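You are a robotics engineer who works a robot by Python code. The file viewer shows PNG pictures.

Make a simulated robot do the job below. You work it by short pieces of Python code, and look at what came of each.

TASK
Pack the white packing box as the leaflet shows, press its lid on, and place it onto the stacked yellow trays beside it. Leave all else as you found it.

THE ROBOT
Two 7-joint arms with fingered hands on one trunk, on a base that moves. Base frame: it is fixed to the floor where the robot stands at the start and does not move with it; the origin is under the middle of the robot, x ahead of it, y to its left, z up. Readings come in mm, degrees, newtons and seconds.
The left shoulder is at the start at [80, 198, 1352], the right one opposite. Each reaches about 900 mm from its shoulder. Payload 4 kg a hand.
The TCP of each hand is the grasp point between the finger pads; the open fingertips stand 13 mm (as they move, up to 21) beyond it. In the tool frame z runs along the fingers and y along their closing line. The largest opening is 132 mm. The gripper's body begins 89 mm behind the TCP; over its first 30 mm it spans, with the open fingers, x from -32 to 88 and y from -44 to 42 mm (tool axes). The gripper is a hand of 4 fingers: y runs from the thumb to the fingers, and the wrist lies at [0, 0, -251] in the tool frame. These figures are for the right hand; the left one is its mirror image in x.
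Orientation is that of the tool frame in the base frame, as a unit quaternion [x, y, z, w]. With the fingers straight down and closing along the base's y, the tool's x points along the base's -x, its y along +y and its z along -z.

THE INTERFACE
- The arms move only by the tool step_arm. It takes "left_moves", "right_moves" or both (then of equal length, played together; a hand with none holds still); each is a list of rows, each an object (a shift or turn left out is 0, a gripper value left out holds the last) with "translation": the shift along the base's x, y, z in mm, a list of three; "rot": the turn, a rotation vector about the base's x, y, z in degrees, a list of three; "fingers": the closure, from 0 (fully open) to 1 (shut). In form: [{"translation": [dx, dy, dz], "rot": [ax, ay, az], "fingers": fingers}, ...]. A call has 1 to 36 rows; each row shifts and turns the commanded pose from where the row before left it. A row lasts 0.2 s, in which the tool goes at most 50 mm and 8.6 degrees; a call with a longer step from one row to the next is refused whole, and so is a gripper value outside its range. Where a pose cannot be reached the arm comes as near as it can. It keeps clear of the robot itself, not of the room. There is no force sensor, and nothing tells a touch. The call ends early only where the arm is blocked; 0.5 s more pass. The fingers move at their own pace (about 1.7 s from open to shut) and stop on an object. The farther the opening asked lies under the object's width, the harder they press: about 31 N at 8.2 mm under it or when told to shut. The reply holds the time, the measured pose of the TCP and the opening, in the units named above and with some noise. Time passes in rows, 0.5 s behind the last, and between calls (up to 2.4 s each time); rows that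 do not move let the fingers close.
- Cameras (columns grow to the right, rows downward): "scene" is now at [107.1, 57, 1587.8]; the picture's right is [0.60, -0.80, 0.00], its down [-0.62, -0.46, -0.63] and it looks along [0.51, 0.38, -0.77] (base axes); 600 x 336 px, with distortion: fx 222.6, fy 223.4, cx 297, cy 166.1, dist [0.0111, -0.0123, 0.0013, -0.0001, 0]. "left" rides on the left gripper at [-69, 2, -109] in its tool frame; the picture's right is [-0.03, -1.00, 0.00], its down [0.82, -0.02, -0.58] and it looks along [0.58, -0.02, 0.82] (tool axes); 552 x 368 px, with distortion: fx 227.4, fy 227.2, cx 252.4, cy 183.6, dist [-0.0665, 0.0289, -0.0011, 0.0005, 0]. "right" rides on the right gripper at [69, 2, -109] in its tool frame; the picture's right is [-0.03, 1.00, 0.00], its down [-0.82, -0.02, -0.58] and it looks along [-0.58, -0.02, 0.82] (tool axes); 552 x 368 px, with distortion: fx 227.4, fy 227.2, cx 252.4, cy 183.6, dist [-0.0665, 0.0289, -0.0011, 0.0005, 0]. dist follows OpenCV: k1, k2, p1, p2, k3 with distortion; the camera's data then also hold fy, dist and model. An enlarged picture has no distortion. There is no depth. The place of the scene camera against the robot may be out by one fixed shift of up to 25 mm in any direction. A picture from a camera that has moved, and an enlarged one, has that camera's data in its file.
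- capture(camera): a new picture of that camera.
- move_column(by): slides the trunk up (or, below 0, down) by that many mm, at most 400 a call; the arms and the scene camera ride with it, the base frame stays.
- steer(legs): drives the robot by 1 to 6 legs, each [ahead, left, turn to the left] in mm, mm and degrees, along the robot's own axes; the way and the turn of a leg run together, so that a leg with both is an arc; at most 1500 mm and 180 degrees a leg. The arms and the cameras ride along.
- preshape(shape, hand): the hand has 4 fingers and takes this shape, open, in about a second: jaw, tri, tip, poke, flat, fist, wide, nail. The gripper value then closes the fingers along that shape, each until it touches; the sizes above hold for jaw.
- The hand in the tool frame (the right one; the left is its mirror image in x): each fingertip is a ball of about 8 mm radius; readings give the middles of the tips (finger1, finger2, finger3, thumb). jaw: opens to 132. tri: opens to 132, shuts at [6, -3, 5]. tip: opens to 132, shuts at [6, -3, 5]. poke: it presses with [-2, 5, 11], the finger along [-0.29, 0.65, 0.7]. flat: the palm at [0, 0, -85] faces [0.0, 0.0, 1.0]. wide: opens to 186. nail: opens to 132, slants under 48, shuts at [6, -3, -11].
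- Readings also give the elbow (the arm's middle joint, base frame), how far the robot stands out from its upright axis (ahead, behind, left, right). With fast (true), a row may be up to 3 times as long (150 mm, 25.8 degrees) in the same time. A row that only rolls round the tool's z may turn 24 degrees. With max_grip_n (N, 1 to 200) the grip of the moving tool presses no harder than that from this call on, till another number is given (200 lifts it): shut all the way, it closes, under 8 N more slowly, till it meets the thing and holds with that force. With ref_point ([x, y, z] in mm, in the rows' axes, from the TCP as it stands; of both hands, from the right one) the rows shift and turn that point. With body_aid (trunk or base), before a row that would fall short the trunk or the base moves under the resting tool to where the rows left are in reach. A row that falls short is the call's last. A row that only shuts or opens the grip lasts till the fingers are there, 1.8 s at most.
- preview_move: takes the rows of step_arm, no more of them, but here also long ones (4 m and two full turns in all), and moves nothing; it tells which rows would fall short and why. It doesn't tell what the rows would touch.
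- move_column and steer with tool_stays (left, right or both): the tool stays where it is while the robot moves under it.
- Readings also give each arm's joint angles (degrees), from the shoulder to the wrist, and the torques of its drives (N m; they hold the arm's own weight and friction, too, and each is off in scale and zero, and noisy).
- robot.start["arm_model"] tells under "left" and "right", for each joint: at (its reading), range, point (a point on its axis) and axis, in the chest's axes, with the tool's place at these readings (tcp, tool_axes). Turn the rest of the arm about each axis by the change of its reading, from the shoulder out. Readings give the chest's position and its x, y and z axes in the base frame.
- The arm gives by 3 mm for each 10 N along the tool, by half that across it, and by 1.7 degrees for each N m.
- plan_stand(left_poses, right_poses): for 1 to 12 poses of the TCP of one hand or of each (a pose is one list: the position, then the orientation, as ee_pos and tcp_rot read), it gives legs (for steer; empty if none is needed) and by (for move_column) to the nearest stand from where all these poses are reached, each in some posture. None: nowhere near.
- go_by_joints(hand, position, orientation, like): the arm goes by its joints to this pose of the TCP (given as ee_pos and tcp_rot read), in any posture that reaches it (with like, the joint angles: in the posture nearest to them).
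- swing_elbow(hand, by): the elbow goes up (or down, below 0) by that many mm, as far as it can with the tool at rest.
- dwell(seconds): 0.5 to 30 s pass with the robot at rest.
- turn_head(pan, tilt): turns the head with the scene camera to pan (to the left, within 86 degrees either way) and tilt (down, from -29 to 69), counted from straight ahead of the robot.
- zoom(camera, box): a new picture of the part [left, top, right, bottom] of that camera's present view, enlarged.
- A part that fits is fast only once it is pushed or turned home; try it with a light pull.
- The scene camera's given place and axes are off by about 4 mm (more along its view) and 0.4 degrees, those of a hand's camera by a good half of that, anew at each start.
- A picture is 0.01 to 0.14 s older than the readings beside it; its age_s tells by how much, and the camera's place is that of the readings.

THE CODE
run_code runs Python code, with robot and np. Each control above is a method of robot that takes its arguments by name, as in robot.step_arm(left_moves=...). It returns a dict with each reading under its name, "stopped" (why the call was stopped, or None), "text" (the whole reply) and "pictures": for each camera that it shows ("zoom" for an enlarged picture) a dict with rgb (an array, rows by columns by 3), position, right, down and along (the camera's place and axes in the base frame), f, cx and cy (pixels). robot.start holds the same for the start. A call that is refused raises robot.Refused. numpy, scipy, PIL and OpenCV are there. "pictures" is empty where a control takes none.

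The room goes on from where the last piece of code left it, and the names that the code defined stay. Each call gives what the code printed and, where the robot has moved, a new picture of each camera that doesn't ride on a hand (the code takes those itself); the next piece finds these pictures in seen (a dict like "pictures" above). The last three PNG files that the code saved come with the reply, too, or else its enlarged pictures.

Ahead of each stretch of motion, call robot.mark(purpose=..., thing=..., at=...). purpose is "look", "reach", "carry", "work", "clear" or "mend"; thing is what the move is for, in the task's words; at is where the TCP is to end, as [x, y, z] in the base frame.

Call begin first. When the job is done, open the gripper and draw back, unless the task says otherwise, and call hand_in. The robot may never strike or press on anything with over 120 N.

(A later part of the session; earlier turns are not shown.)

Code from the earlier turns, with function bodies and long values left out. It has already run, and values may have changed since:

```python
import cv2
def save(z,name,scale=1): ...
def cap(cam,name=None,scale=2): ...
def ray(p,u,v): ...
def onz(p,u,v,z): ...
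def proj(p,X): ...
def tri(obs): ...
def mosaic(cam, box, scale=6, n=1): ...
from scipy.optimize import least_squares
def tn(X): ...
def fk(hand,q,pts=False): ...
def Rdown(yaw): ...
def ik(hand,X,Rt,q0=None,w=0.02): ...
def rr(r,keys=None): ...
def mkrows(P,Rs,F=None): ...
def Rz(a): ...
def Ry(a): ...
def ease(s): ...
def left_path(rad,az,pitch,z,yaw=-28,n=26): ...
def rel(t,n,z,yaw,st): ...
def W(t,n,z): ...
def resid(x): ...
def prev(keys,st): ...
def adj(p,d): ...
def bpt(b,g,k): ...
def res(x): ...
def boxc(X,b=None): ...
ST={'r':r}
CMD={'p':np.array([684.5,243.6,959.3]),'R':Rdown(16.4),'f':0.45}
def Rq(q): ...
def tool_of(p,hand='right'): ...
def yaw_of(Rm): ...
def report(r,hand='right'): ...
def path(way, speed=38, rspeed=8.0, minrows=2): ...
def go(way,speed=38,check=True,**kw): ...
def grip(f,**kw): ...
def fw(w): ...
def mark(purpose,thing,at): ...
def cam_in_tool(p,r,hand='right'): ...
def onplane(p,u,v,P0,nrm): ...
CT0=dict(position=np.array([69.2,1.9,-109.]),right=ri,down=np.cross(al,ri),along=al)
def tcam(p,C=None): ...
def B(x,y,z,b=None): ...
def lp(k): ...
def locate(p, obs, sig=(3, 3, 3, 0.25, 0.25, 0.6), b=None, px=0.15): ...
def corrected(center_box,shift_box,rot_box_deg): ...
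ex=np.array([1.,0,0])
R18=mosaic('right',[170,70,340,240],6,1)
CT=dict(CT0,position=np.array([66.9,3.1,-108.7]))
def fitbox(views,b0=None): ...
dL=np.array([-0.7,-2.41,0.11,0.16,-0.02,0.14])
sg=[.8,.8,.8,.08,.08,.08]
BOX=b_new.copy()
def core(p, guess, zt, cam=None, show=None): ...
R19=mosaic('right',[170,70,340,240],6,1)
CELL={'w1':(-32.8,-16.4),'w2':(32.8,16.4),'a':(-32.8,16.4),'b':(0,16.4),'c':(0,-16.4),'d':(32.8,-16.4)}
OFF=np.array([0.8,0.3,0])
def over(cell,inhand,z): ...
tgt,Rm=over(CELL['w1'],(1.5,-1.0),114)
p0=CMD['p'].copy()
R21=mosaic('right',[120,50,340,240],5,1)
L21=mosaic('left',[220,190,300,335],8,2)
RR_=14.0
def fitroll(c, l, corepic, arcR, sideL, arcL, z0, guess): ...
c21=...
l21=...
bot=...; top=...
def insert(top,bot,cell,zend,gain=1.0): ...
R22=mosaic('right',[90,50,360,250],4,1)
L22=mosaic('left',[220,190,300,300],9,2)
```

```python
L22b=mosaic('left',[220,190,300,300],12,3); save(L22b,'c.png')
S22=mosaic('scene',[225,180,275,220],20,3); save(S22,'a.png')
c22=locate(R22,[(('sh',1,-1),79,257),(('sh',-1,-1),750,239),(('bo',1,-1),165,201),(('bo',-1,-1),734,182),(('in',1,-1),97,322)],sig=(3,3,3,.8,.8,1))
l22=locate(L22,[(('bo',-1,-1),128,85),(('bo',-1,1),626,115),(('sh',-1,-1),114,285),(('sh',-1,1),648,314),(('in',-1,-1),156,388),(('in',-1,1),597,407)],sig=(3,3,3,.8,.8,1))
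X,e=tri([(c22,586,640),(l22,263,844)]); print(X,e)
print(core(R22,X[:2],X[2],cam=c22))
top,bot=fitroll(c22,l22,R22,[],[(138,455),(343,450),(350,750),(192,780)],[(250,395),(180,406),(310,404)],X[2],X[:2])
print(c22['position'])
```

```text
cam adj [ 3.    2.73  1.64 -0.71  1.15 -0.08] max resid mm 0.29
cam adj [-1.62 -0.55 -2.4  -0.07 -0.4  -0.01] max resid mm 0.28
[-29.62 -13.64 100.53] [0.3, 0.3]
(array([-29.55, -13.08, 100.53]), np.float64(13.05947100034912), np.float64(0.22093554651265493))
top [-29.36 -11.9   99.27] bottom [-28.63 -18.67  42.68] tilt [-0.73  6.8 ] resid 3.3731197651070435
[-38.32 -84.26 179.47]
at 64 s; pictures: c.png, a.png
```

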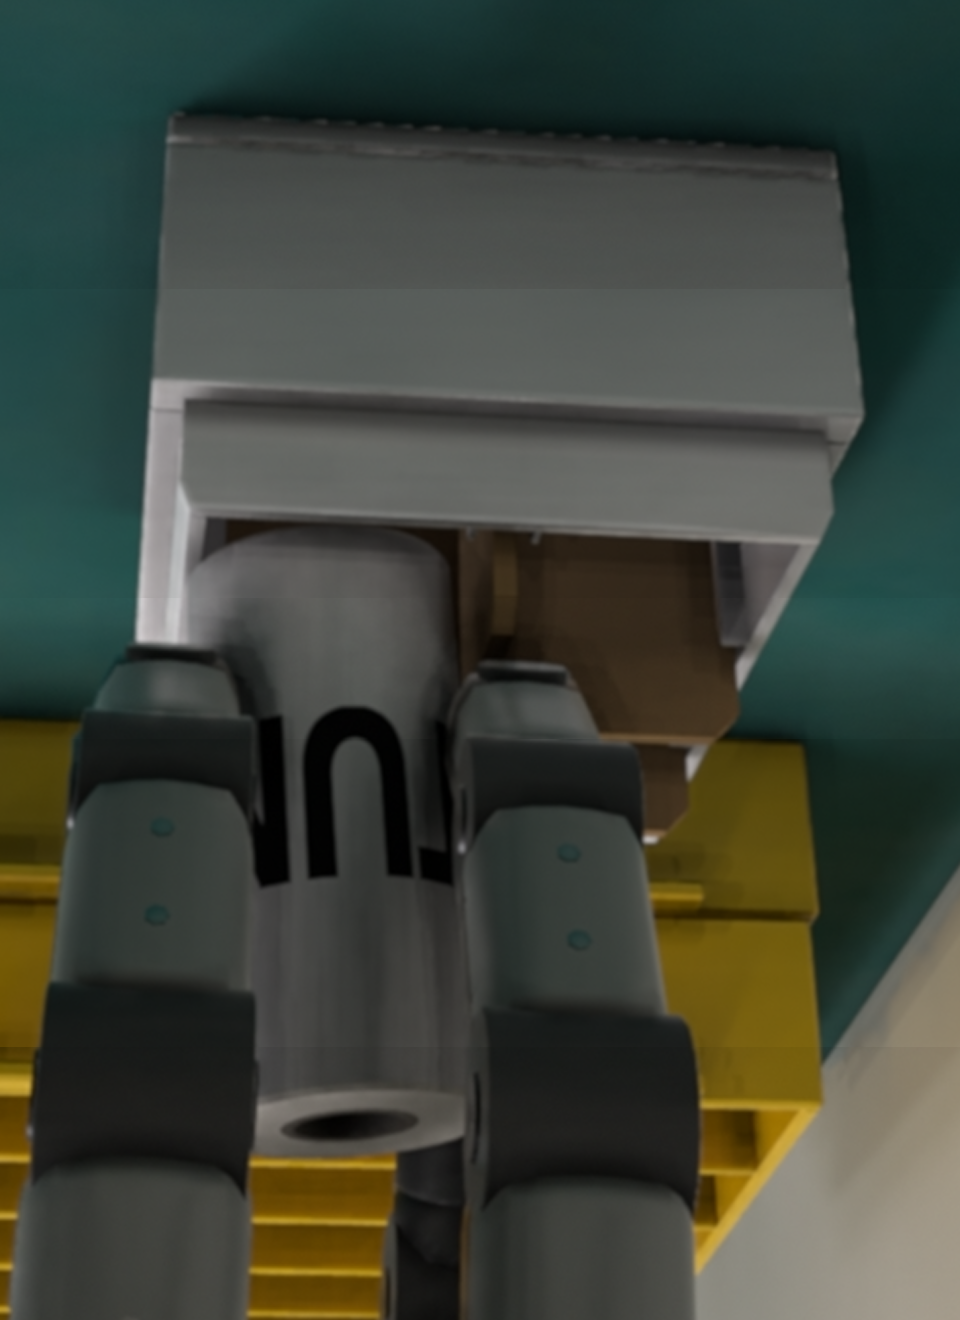

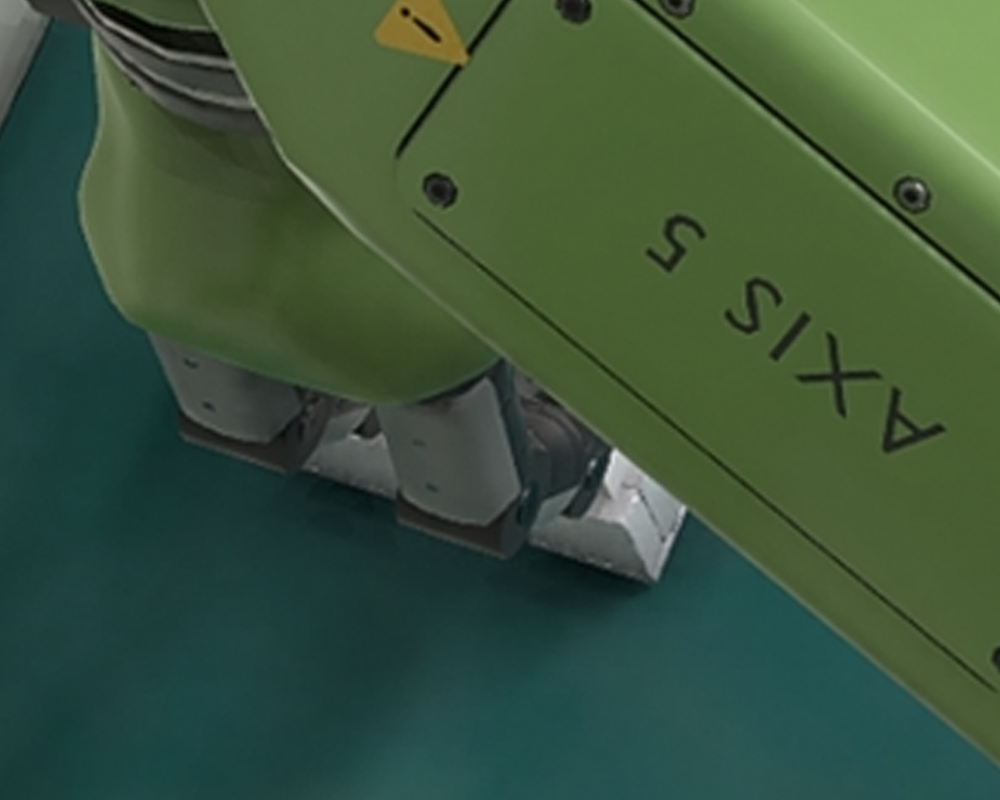

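```python
mark('mend','white roll',CMD['p']+[0,0,5])
r=go([(CMD['p']+[0,0,5.5]+Rz(BOX[3])@np.array([0,1.0,0]),None,None)],minrows=3)
R23=mosaic('right',[90,50,360,250],4,1); save(R23,'b.png')
L23=mosaic('left',[220,190,300,300],12,3); save(L23,'c.png')
```

```text
stopped None t 64.8 pos [615.  430.8 896.1] tn [712.03 238.39 896.1 ] box [-35.61 -15.91  75.23] yaw 104.21 z-axis [0.52 1.05] w 0.0 cmd-diff [ 0.61 -0.23  0.73]
  tips [[18.2, 4.3, 4.1], [-17.8, 2.7, 4.4], [-17.8, -8.2, 5.0], [20.5, -7.7, 4.2]] q [-40.2, -10.5, 52.7, 66.1, 128.0, 136.6, 20.8] tq [-1.54, 10.94, 13.67, 7.15, -0.04, -0.03, -0.02] chest [387.6, 95.3, 1350.3]
at 65 s; pictures: scene, b.png, c.png
```

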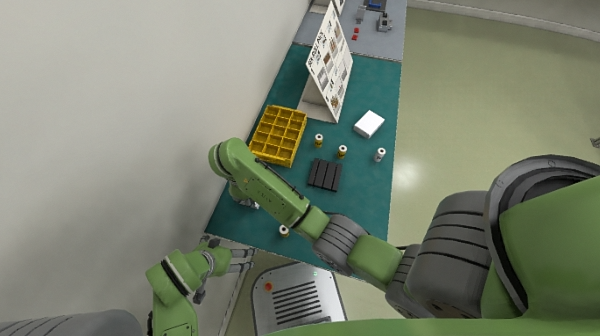

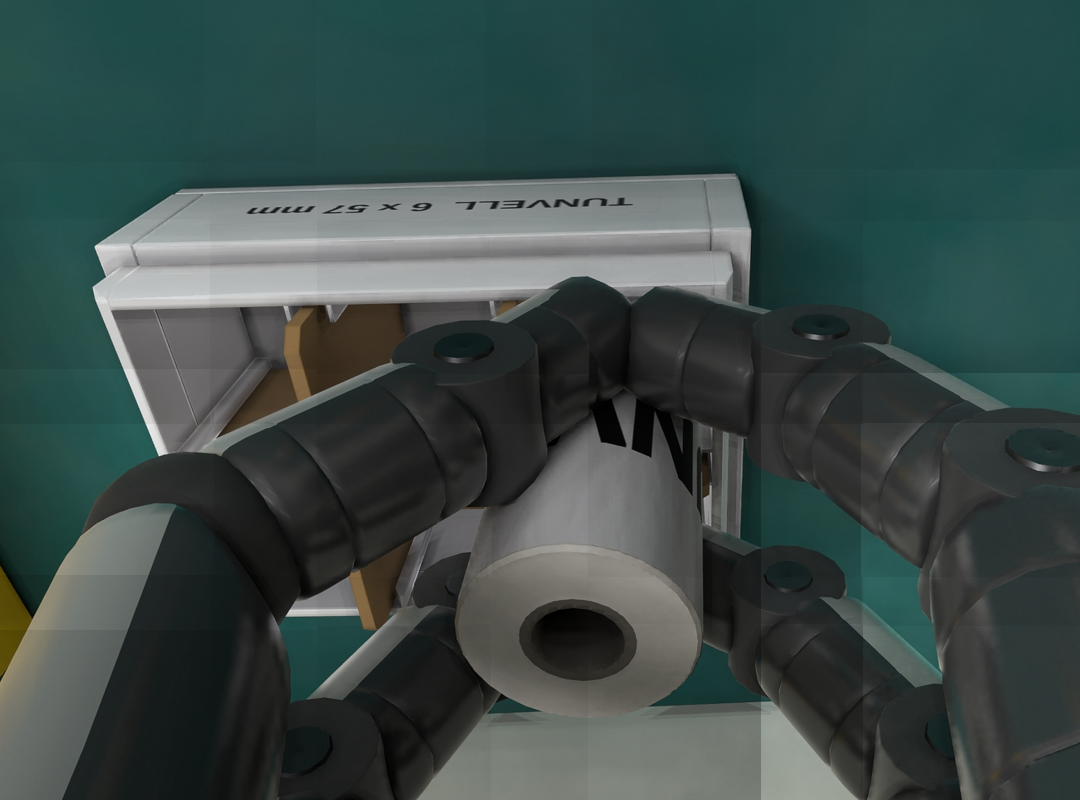

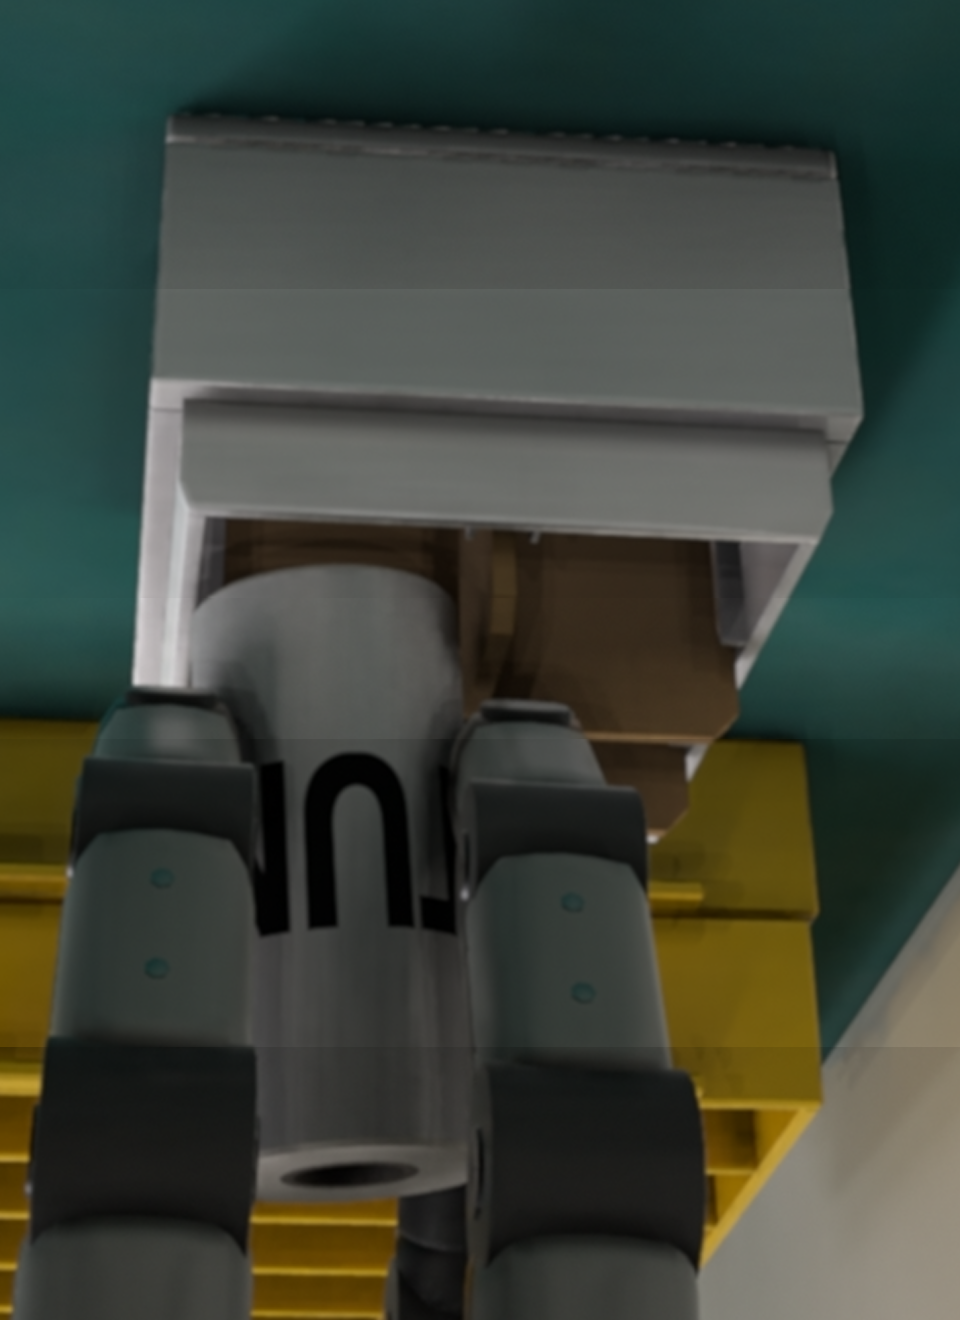

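```python
R23b=mosaic('right',[190,130,290,240],10,2); save(R23b,'a.png')
LO=[(('bo',-1,-1),169,116),(('bo',-1,1),833,152),(('sh',-1,-1),152,379),(('sh',-1,1),863,417),(('in',-1,-1),207,517),(('in',-1,1),794,542)]
RO=[(('sh',1,-1),94,246),(('sh',-1,-1),751,228),(('bo',1,-1),180,190),(('bo',-1,-1),737,173),(('in',1,-1),112,311)]
def rcam(p):
    # right camera's pose with the mount's error taken out
    Rt=np.array([p['right'],p['down'],p['along']]).T@np.array([CT0['right'],CT0['down'],CT0['along']])
    return dict(p,position=p['position']+Rt@(CT['position']-CT0['position']))
BOX=fitbox([(adj(L23,dL),LO,sg),(rcam(R23),RO,[1,1,1,.15,.15,.15])])
c23=locate(rcam(R23),RO,sig=(1.5,1.5,1.5,.25,.25,.25)); l23=locate(adj(L23,dL),LO,sig=(1.5,1.5,1.5,.15,.15,.15))
def same(c,p): return dict(p,position=c['position'],right=c['right'],down=c['down'],along=c['along'])
X,e=tri([(c23,578,639),(l23,349,1176)]); print(X,e, core(R23b,X[:2],X[2],cam=same(c23,R23b)))
```

```text
box [644.76 455.58 820.87  14.57] moved [-0.66  0.76  0.  ] 0.28775179719324484 resid 1.7557411524312851 [-0.61  0.69 -0.77 -0.02  0.03  0.05  0.93 -1.09  1.02 -0.04 -0.04 -0.05]
cam adj [ 0.87 -1.36  1.19 -0.05  0.06 -0.03] max resid mm 0.14
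cam adj [-0.46  0.97 -0.93 -0.08  0.    0.06] max resid mm 0.41
[-29.67 -14.21 104.94] [0.2, 0.2] (array([-29.65, -14.16, 104.94]), np.float64(13.04060382347021), np.float64(0.172236835931702))
at 65 s; pictures: a.png
```

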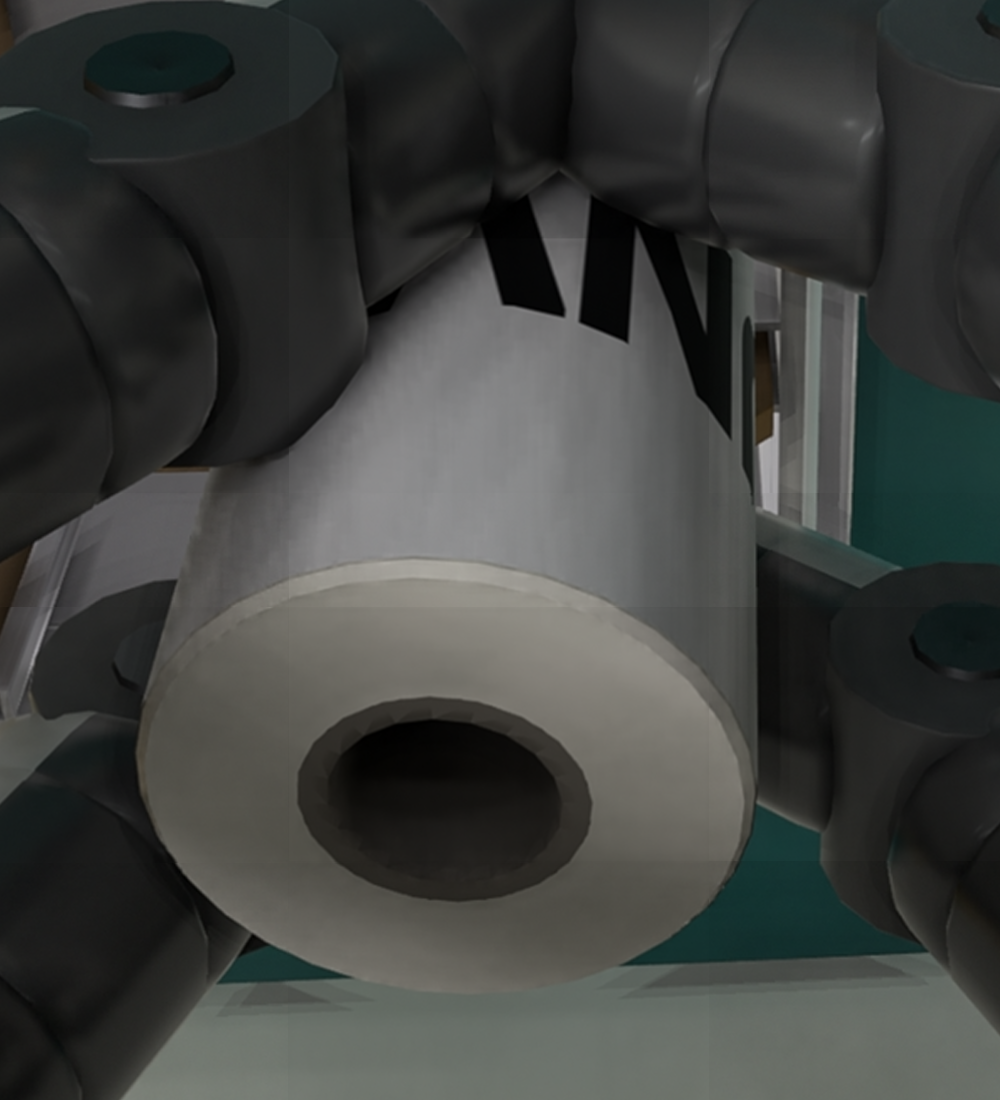

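```python
def fitroll2(tops,sides,arcs,x0,freeR=False):
    def res(x):
        top=x[:3]; a=np.array([x[3],x[4],1.]); a/=np.linalg.norm(a); R_=x[5]; bot=top-56.4*a; out=[(R_-14)*(0.3 if freeR else 10)]
        for c,u,v in tops:
            o,d=ray(c,u,v); out+=list(np.cross(top-o,d)*2)
        for c,u,v in arcs: out.append(np.linalg.norm(onplane(c,u,v,bot,a)-bot)-R_)
        for c,u,v in sides:
            o,d=ray(c,u,v); n=np.cross(d,a); n/=np.linalg.norm(n); out.append(abs((o-top)@n)-R_)
        return out
    f=least_squares(res,np.r_[x0,0,0,14]); top=f.x[:3]; a=np.array([f.x[3],f.x[4],1.]); a/=np.linalg.norm(a)
    print('top',top,'bottom',top-57*a,'tilt',np.degrees(a[:2]),'R',f.x[5],'resid',f.fun); return top,top-57*a
cb=same(c23,R23b)
top,bot=fitroll2([(cb,444,797),(l23,349,1176)],[(cb,757,750),(cb,755,260),(cb,146,690),(cb,209,472),(l23,190,650),(l23,461,680),(l23,468,1100)],[(l23,335,565),(l23,230,584),(l23,430,580)],X,True)
print('earlier'); fitroll2([(c21,623,602),(l21,229,851)],[(l21,140,490),(l21,323,490),(l21,134,720),(l21,328,720)],[(c21,566,339),(c21,636,310),(c21,710,343),(l21,232,433)],np.array([-30,-15,114.]),True)
print('wall near roll',[onz(cb,u,v,45.2) for u,v in [(778,300),(778,500),(806,300)]],'long div', [onplane(l23,u,v,[-47,0,0],ex) for u,v in [(504,545),(503,635),(468,535),(535,537)]])
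```

```text
top [-29.62 -14.46 104.9 ] bottom [-31.91 -17.99  48.06] tilt [2.3  3.56] R 14.099338253708261 resid [ 0.03  0.01  0.05  0.04  0.18 -0.28  0.72  0.17 -0.08  0.25  0.23 -0.09  0.12  0.3   0.34  0.46 -1.7 ]
earlier
top [-29.67 -14.72 114.07] bottom [-30.52 -15.05  57.08] tilt [0.85 0.33] R 14.347740373262855 resid [ 0.1   0.    0.02  0.01 -0.04  0.35 -0.08 -0.07 -0.11  0.05 -0.25  0.31  0.1  -0.1   0.11]
wall near roll [array([-47.58,  -5.5 ,  45.2 ]), array([-47.71,  11.42,  45.2 ]), array([-49.51,  -5.45,  45.2 ])] long div [array([-47.  ,   0.03,  46.5 ]), array([-47.  ,  -0.28,  56.43]), array([-47.  ,  -3.78,  45.56]), array([-47.  ,   3.36,  45.44])]
at 65 s; pictures: none, as the robot has not moved
```

```python
mark('mend','white roll',CMD['p']+[0,0,-6])
r=insert(top,bot,(-32.7,-16.1),69)
R24=mosaic('right',[90,50,360,250],4,1); save(R24,'b.png')
L24=mosaic('left',[220,190,300,300],12,3); save(L24,'c.png')
```

```text
stopped None t 65.9 pos [612.2 429.8 890.3] tn [709.06 238.23 890.3 ] box [-38.   -16.76  69.43] yaw 104.02 z-axis [1.97 5.14] w 0.0 cmd-diff [-0.34 -1.02  0.43]
  tips [[18.2, 4.3, 4.1], [-17.8, 2.7, 4.4], [-17.8, -8.2, 5.0], [20.5, -7.7, 4.2]] q [-41.2, -13.4, 50.4, 72.2, 130.7, 130.7, 25.5] tq [-1.73, 9.25, 13.14, 7.33, 0.03, -0.14, -0.02] chest [387.7, 95.5, 1350.3]
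at 66 s; pictures: scene, b.png, c.png
```

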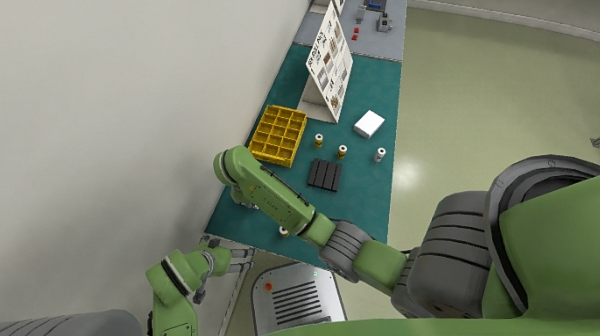

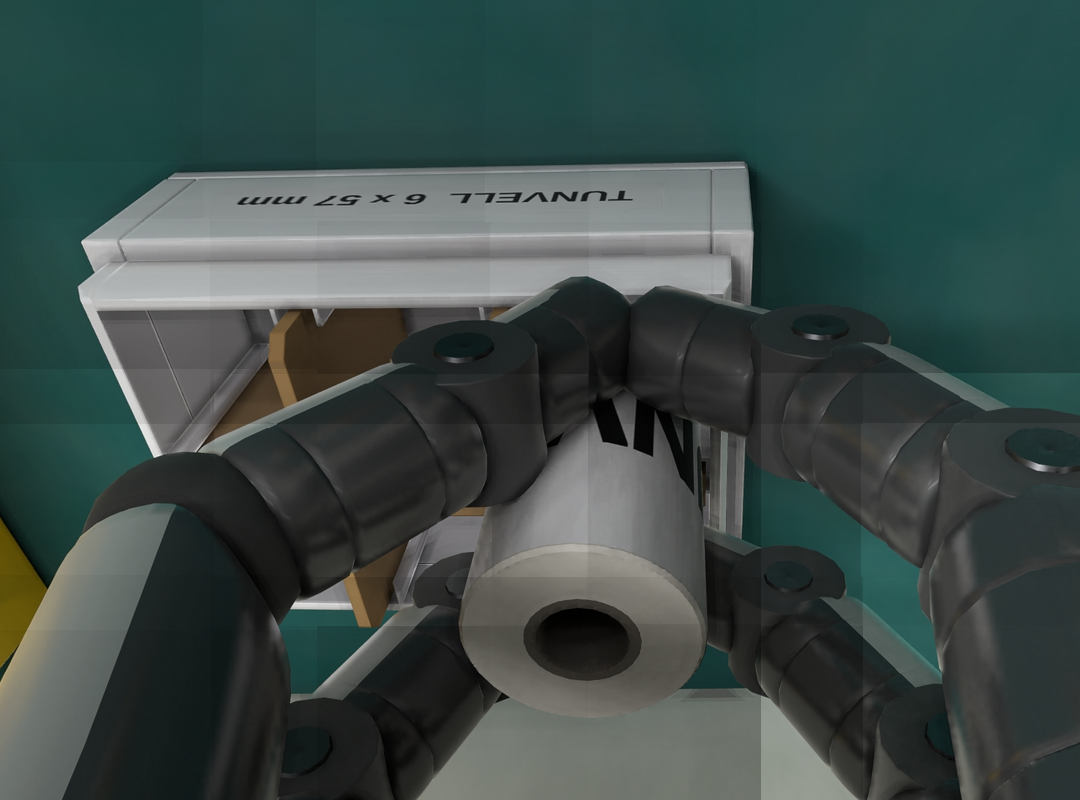

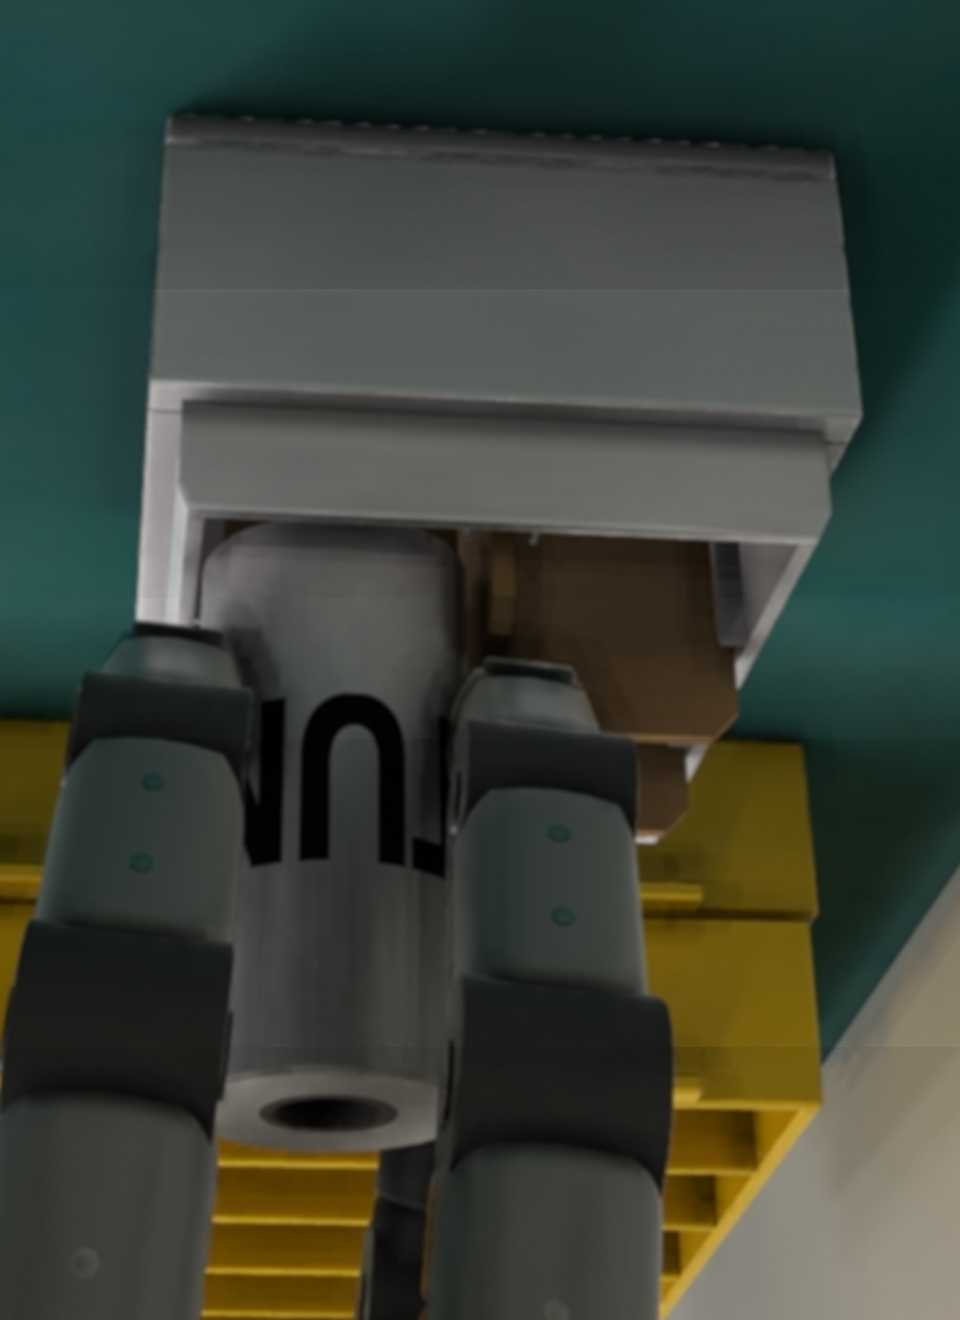

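```python
mark('clear','white roll',CMD['p']+[0,0,30])
r=grip(fw(26))
R25=mosaic('right',[90,50,360,250],4,1); save(R25,'b.png')
L25=mosaic('left',[220,190,300,300],9,2); save(L25,'c.png')
```

```text
stopped None t 67.1 pos [612.  430.3 890.1] tn [709.01 238.76 890.1 ] box [-38.06 -16.23  69.23] yaw 104.02 z-axis [1.97 5.14] w 24.9 cmd-diff [-0.54 -0.52  0.23]
  tips [[18.6, 20.9, 4.3], [-18.1, 21.0, 6.3], [-17.8, -21.6, 4.4], [19.8, -21.1, 5.9]] q [-41.2, -13.3, 50.2, 72.1, 130.8, 130.6, 25.6] tq [-1.57, 9.34, 12.87, 7.35, -0.01, -0.11, 0.02] chest [387.6, 95.3, 1350.3]
at 67 s; pictures: scene, b.png, c.png
```

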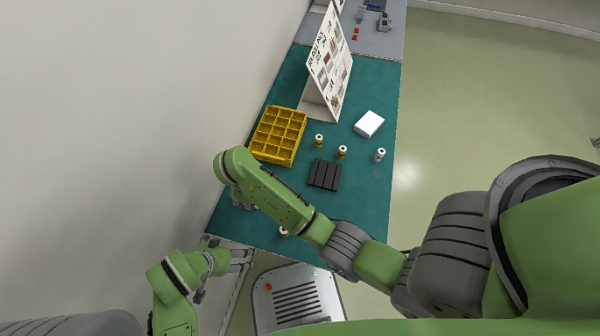

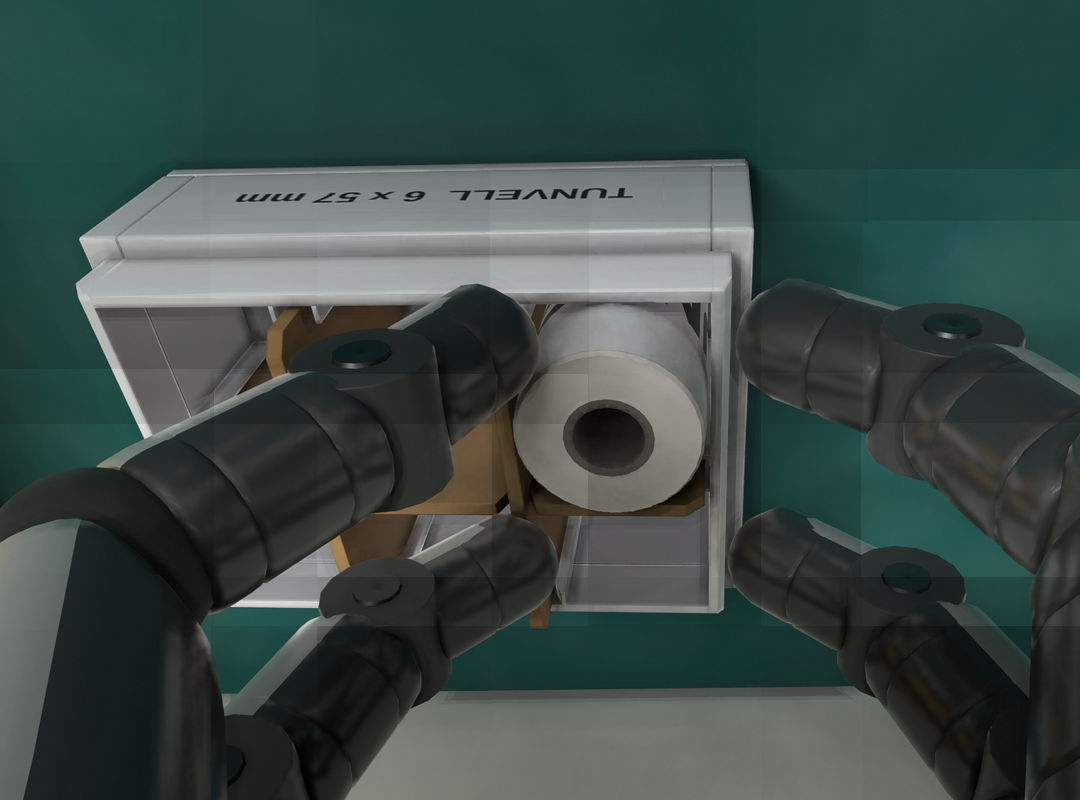

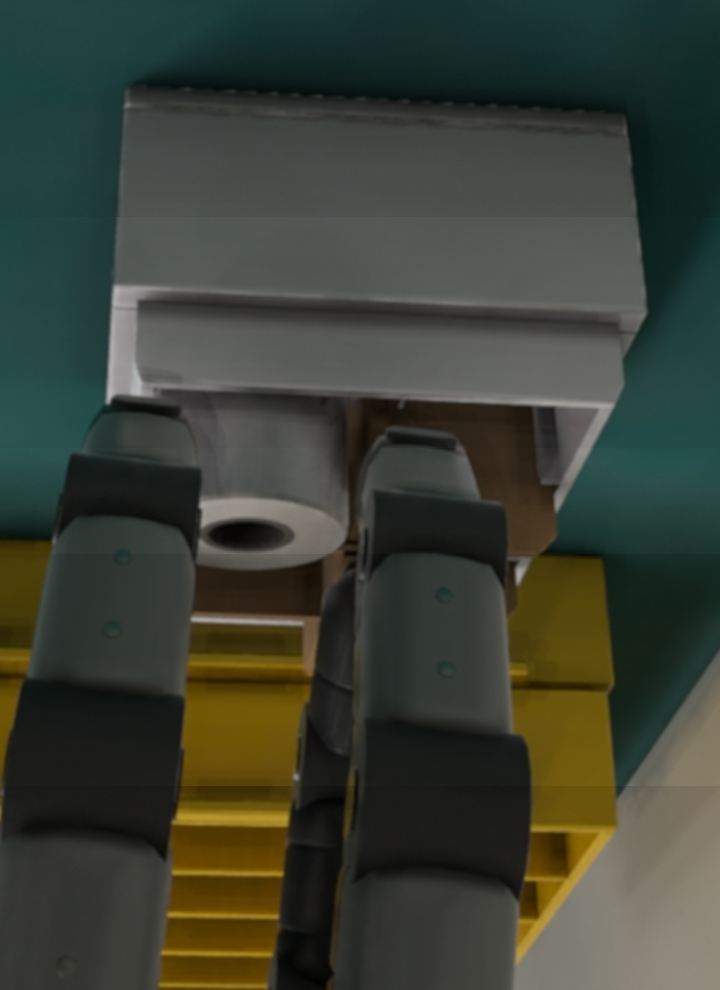

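```python
c25=locate(rcam(R25),[(('sh',1,-1),79,238),(('sh',-1,-1),754,227),(('bo',1,-1),172,170),(('bo',-1,-1),747,159),(('in',1,-1),96,308),(('in',-1,-1),710,303)],sig=(1.5,1.5,1.5,.25,.25,.25))
print('w1 top',*tri([(c25,608,437),(same(l23,L25),248,535)]))
def unfit(p): return p
tgt=W(1011,-162,900); mark('reach','second white roll',W(1011,-162,877))
p0=CMD['p'].copy(); YR=BOX[3]+90
r=go([(p0+[0,0,24],None,None),(W(800,110,930),Rdown(YR),fw(40)),(W(985,-130,922),None,None),(tgt,None,None)],speed=34)
R26=mosaic('right',[170,70,340,240],6,1); save(R26,'b.png')
def rollpos(p,zt,guess=(0,0)):
    for i in range(3):
        X,dia,e=core(p,guess,zt); zt=CT['position'][2]+(zt-CT['position'][2])*13.27/dia; guess=X[:2]
    X,dia,e=core(p,guess,zt); print('roll in tool',X,'dia',round(dia,2),'fit',round(e,3)); return X
X=rollpos(R26,20.5)
S26=mosaic('scene',[230,168,275,216],20,3); save(S26,'a.png')
L26=mosaic('left',[220,190,300,300],9,2); save(L26,'c.png')
```

```text
cam adj [ 0.31 -1.17 -0.1  -0.14  0.02 -0.05] max resid mm 0.19
w1 top [-32.75 -17.1   59.99] [0.2, 0.2]
stopped None t 72.0 pos [1013.9  130.2  900.4] tn [1009.13 -163.12  900.4 ] box [ 275.4  -407.79   79.53] yaw 104.54 z-axis [-0.34  0.12] w 38.5 cmd-diff [-1.48 -1.61  0.4 ]
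  tips [[18.2, 27.6, 6.5], [-18.3, 28.4, 5.9], [-18.3, -27.8, 6.2], [19.2, -27.9, 6.4]] q [31.5, -6.9, 61.0, 48.7, 133.6, 129.3, -46.1] tq [-2.32, 11.21, 14.2, 7.19, -0.03, 0.08, 0.06] chest [391.5, 93.8, 1355.1]
roll in tool [1.33 2.82 3.68] dia 13.67 fit 0.461
at 72 s; pictures: scene, b.png, a.png, c.png
```

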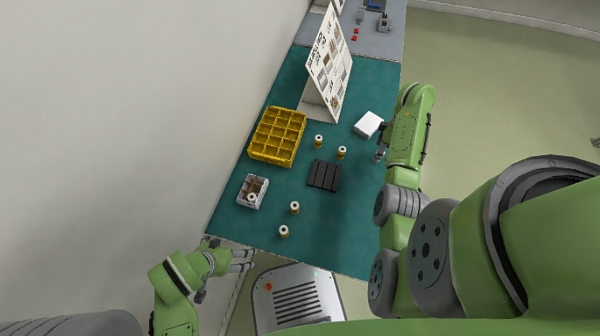

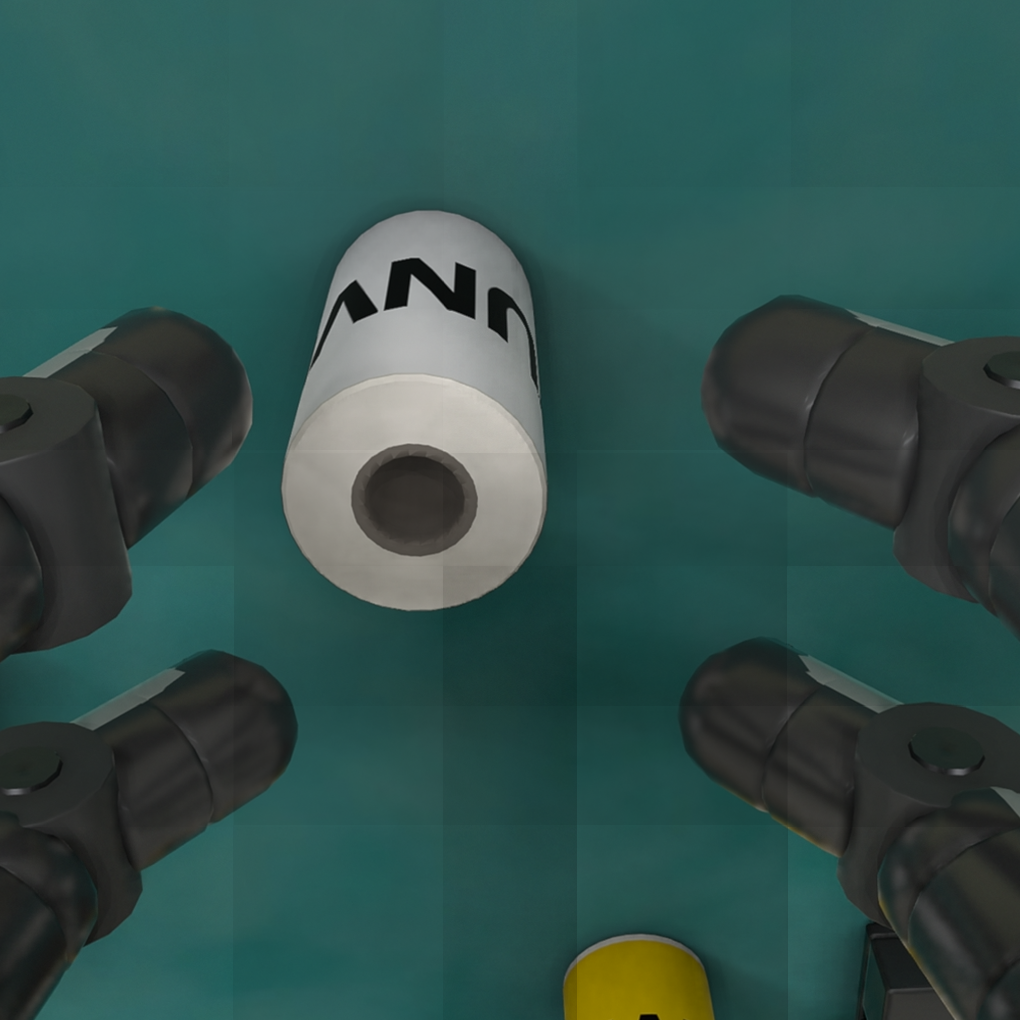

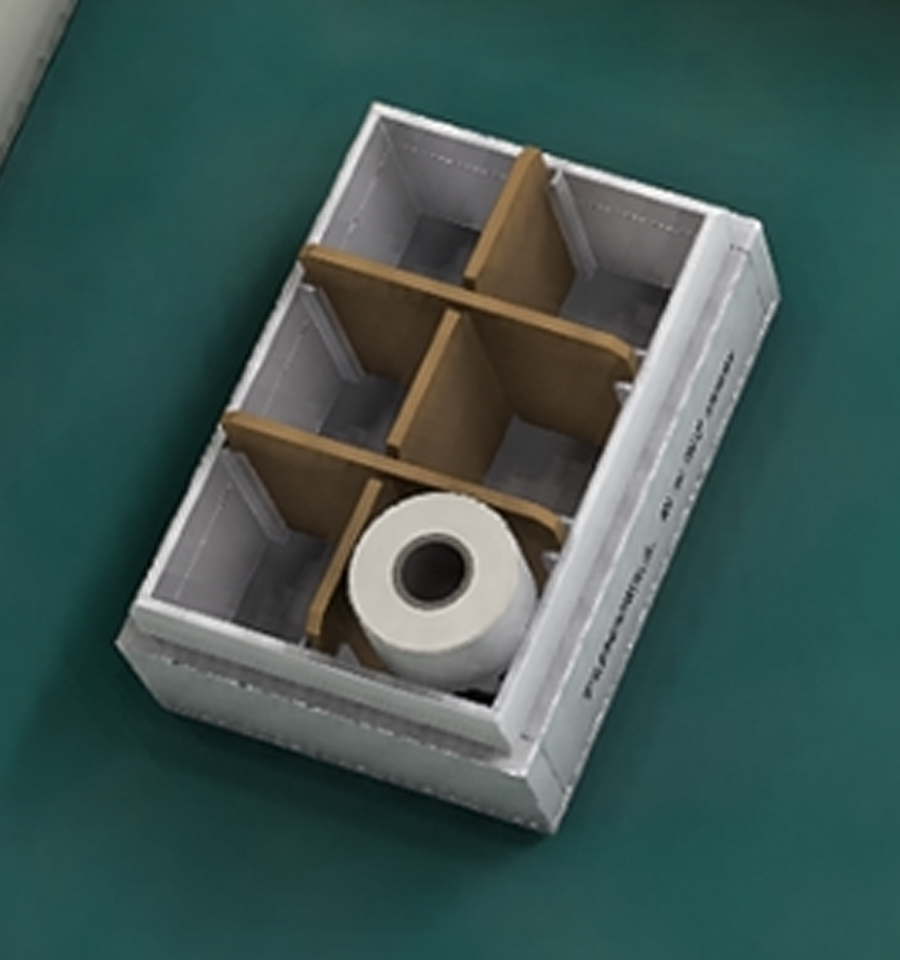

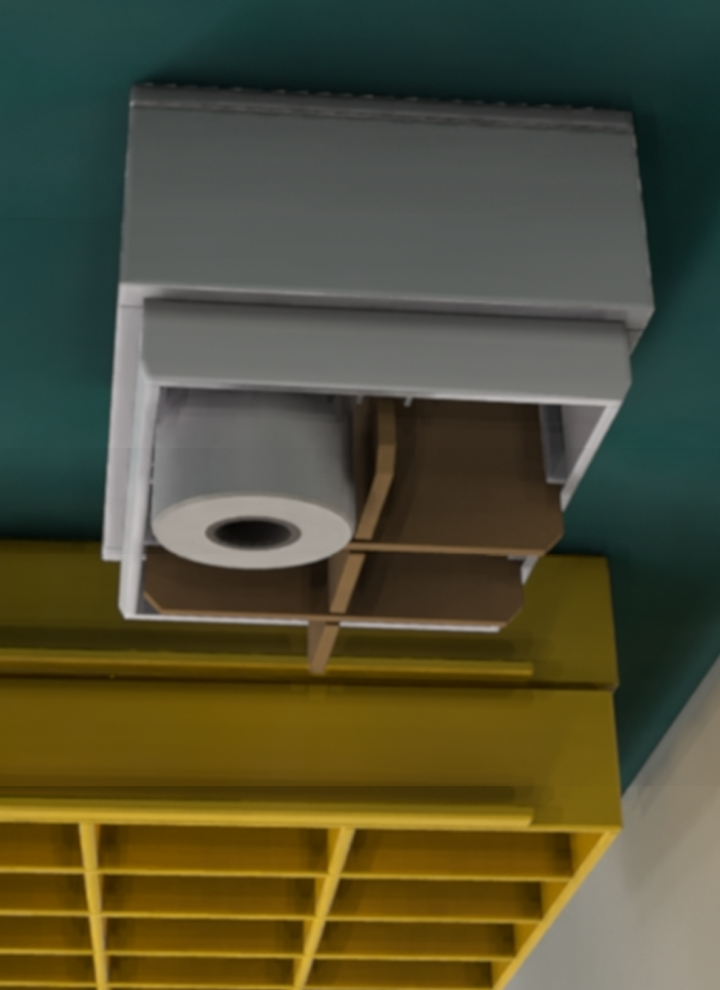

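```python
def findcore(p,zt,cam=None,ctr=(0,0),h=32):
    c=tcam(p) if cam is None else cam; s=4
    gx,gy=np.meshgrid(np.arange(-h,h,1/s)+ctr[0],np.arange(-h,h,1/s)+ctr[1])
    uv=proj(c,np.stack([gx.ravel(),gy.ravel(),np.full(gx.size,zt)],1)).astype(np.float32).reshape(gx.shape+(2,))
    g=cv2.remap(p['rgb'],uv[...,0],uv[...,1],cv2.INTER_LINEAR).min(2).astype(np.float32)
    yy,xx=np.mgrid[-52:53,-52:53]/s; d=np.hypot(xx,yy); k=((d>7.2)&(d<12.5))/((d>7.2)&(d<12.5)).sum()-(d<6)/(d<6).sum()
    sc=cv2.filter2D(g,-1,k.astype(np.float32)); i,j=np.unravel_index(np.argmax(sc),sc.shape); return np.array([gx[i,j],gy[i,j]])
def rollpos(p,zt):
    guess=findcore(p,zt)
    for i in range(2):
        X,dia,e=core(p,guess,zt); z2=CT['position'][2]+(zt-CT['position'][2])*13.27/dia
        guess=(CT['position']+(X-CT['position'])*(z2-CT['position'][2])/(zt-CT['position'][2]))[:2]; zt=z2
    X,dia,e=core(p,guess,zt); print('roll in tool',X,'dia',round(dia,2),'fit',round(e,3)); return X
print(rollpos(R18,20),rollpos(R19,-2))
X=rollpos(R26,20.5)
def take(X,force=5,depth=2.0):
    assert abs(X[0])<14 and abs(X[1])<12 and 15<X[2]<27
    p0=CMD['p']+CMD['R']@np.array([X[0],X[1]*0.95,0])
    r=go([(p0+[0,0,-6],None,None),(p0+[0,0,-X[2]-depth],None,None)],speed=8)
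    return rollpos(mosaic('right',[190,90,320,220],6,1),-depth)
X2=take(X)
```

```text
roll in tool [ 0.44 -2.23 19.39] dia 13.27 fit 0.015
roll in tool [-0.26  0.53 -1.98] dia 13.28 fit 0.013
[ 0.44 -2.23 19.39] [-0.26  0.53 -1.98]
roll in tool [-0.2  -7.15 19.49] dia 13.27 fit 0.014
stopped None t 73.2 pos [1021.4  133.6  877.8] tn [1017.28 -161.99  877.8 ] box [ 283.51 -406.39   56.93] yaw 104.38 z-axis [-0.5  0.1] w 38.5 cmd-diff [-0.5  -0.12 -0.71]
  tips [[18.2, 27.6, 6.5], [-18.3, 28.4, 5.9], [-18.3, -27.8, 6.2], [19.2, -27.9, 6.4]] q [31.4, -3.9, 56.0, 47.8, 136.5, 124.8, -43.1] tq [-1.49, 11.8, 14.04, 7.28, 0.11, -0.07, -0.02] chest [391.4, 93.9, 1355.1]
roll in tool [ 0.82  0.19 -1.12] dia 13.28 fit 0.013
at 73 s; pictures: scene, 788_zoom.png, 789_zoom.png, 790_zoom.png
```

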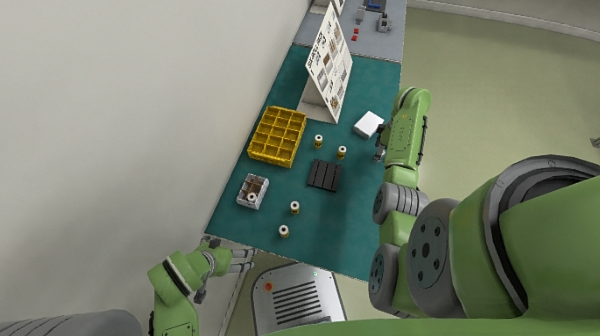

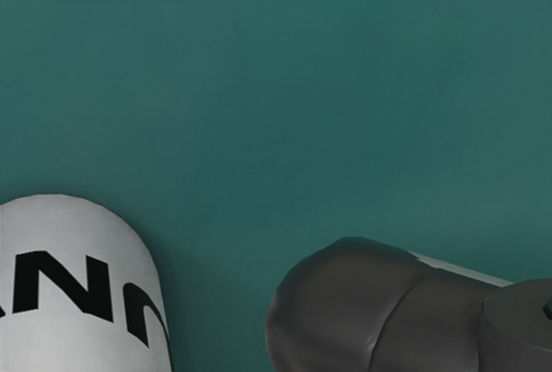

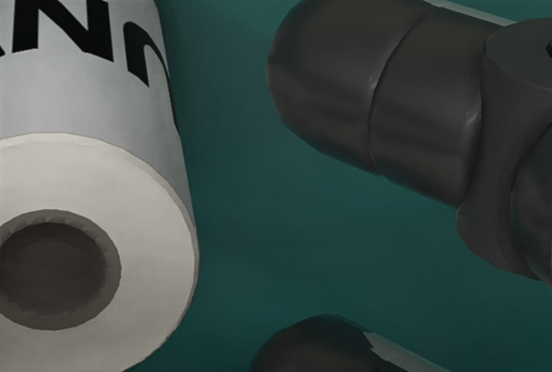

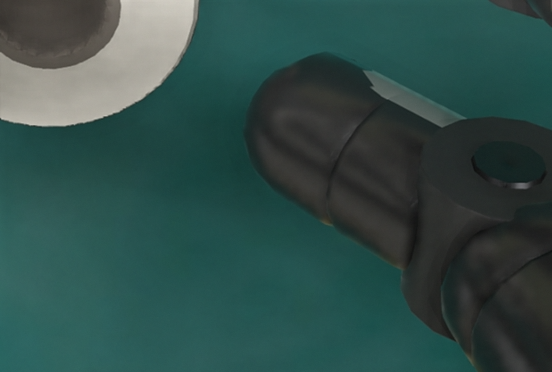

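```python
r=grip(1.0,max_grip_n=5)
R27=mosaic('right',[170,70,340,240],5,1); X3=rollpos(R27,-1.2); save(R27,'b.png')
```

```text
stopped None t 74.7 pos [1021.2  133.4  877.8] tn [1017.03 -162.13  877.8 ] box [ 283.27 -406.53   56.93] yaw 104.38 z-axis [-0.41  0.03] w 0.0 cmd-diff [-0.7  -0.32 -0.71]
  tips [[18.3, 7.9, 5.0], [-18.3, 8.2, 5.2], [-17.4, -9.0, 5.7], [18.3, -7.0, 5.4]] q [31.4, -3.9, 56.0, 47.8, 136.5, 124.7, -43.1] tq [-1.72, 12.14, 13.9, 7.16, 0.01, 0.0, -0.01] chest [391.4, 93.9, 1355.1]
roll in tool [ 0.31  0.24 -1.59] dia 13.28 fit 0.012
at 75 s; pictures: scene, b.png
```

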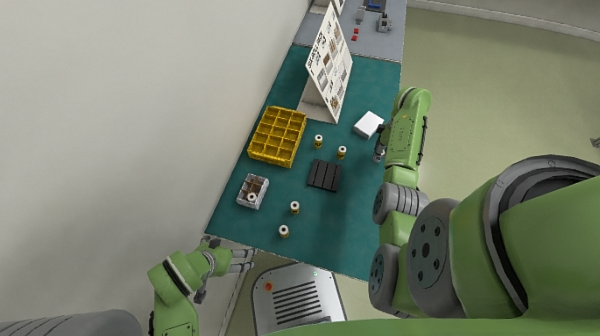

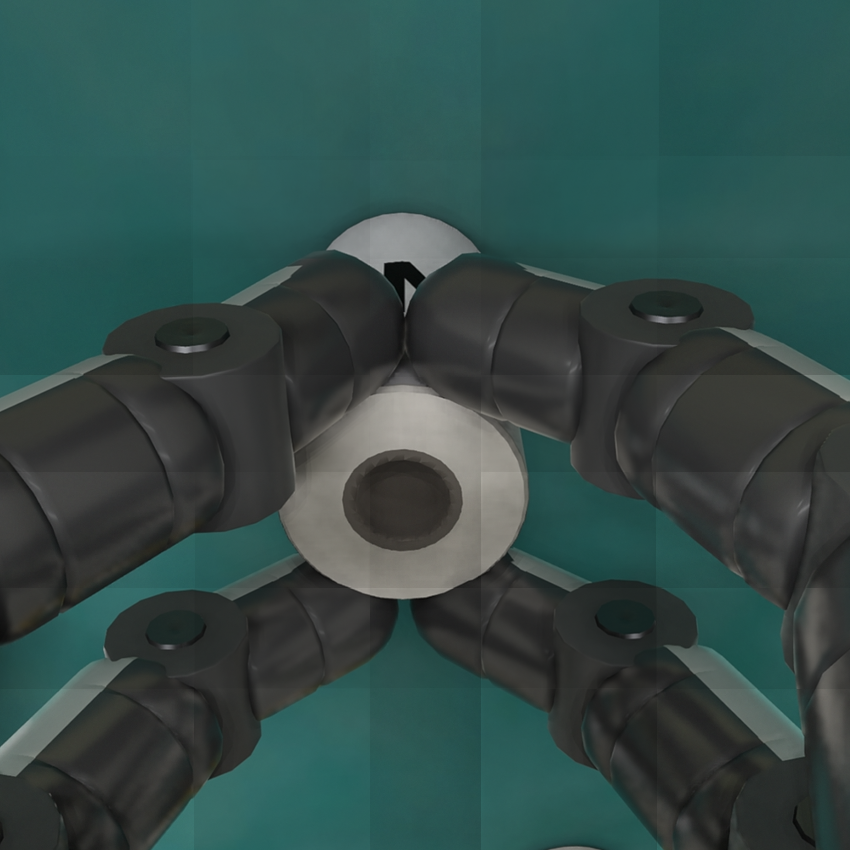

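```python
tgt,Rm=over(CELL['w2'],(0.3,0.2),117)
mark('carry','second white roll',tgt+[0,0,-47])
r=go([(CMD['p']+[0,0,14],None,None)],speed=8)
X3=rollpos(mosaic('right',[190,90,320,220],6,1),-1.5)
assert X3[2]<-0.3
p0=CMD['p'].copy()
r=go([(p0+W(-6,6,22),None,None),(p0+W(-45,55,54),None,None),(tgt+W(25,-40,14),Rm,None),(tgt,Rm,None)],speed=32)
R28=mosaic('right',[170,30,390,220],5,1); save(R28,'b.png'); rollpos(R28,-1.5)
L28=mosaic('left',[220,190,300,335],8,2); save(L28,'c.png')
```

```text
stopped None t 75.6 pos [1021.4  133.3  890.7] tn [1017.2  -162.28  890.7 ] box [ 283.44 -406.68   69.83] yaw 104.38 z-axis [-0.41  0.03] w 0.0 cmd-diff [-0.5  -0.42 -1.81]
  tips [[18.3, 7.9, 5.0], [-18.5, 6.5, 4.8], [-17.9, -7.9, 5.0], [19.0, -6.8, 5.1]] q [31.3, -4.4, 58.2, 47.7, 134.9, 127.3, -44.6] tq [-1.8, 12.47, 13.82, 6.78, 0.0, 0.02, 0.02] chest [391.2, 93.8, 1355.1]
roll in tool [ 0.81 -0.02 -2.47] dia 13.26 fit 0.025
stopped None t 80.4 pos [673.  480.1 936.7] tn [781.64 269.19 936.7 ] box [ 33.5   16.62 115.83] yaw 104.38 z-axis [-0.41  0.03] w 0.0 cmd-diff [-0.19 -0.44 -1.17]
  tips [[18.3, 7.9, 5.0], [-18.5, 6.5, 4.8], [-17.9, -7.9, 5.0], [19.0, -6.8, 5.1]] q [-33.0, 4.7, 50.1, 55.1, 125.2, 141.7, 9.9] tq [-1.56, 13.3, 13.78, 6.83, 0.11, -0.03, -0.08] chest [389.7, 95.3, 1355.8]
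roll in tool [ 0.78 -0.22 -2.45] dia 13.27 fit 0.021
at 80 s; pictures: scene, b.png, c.png
```

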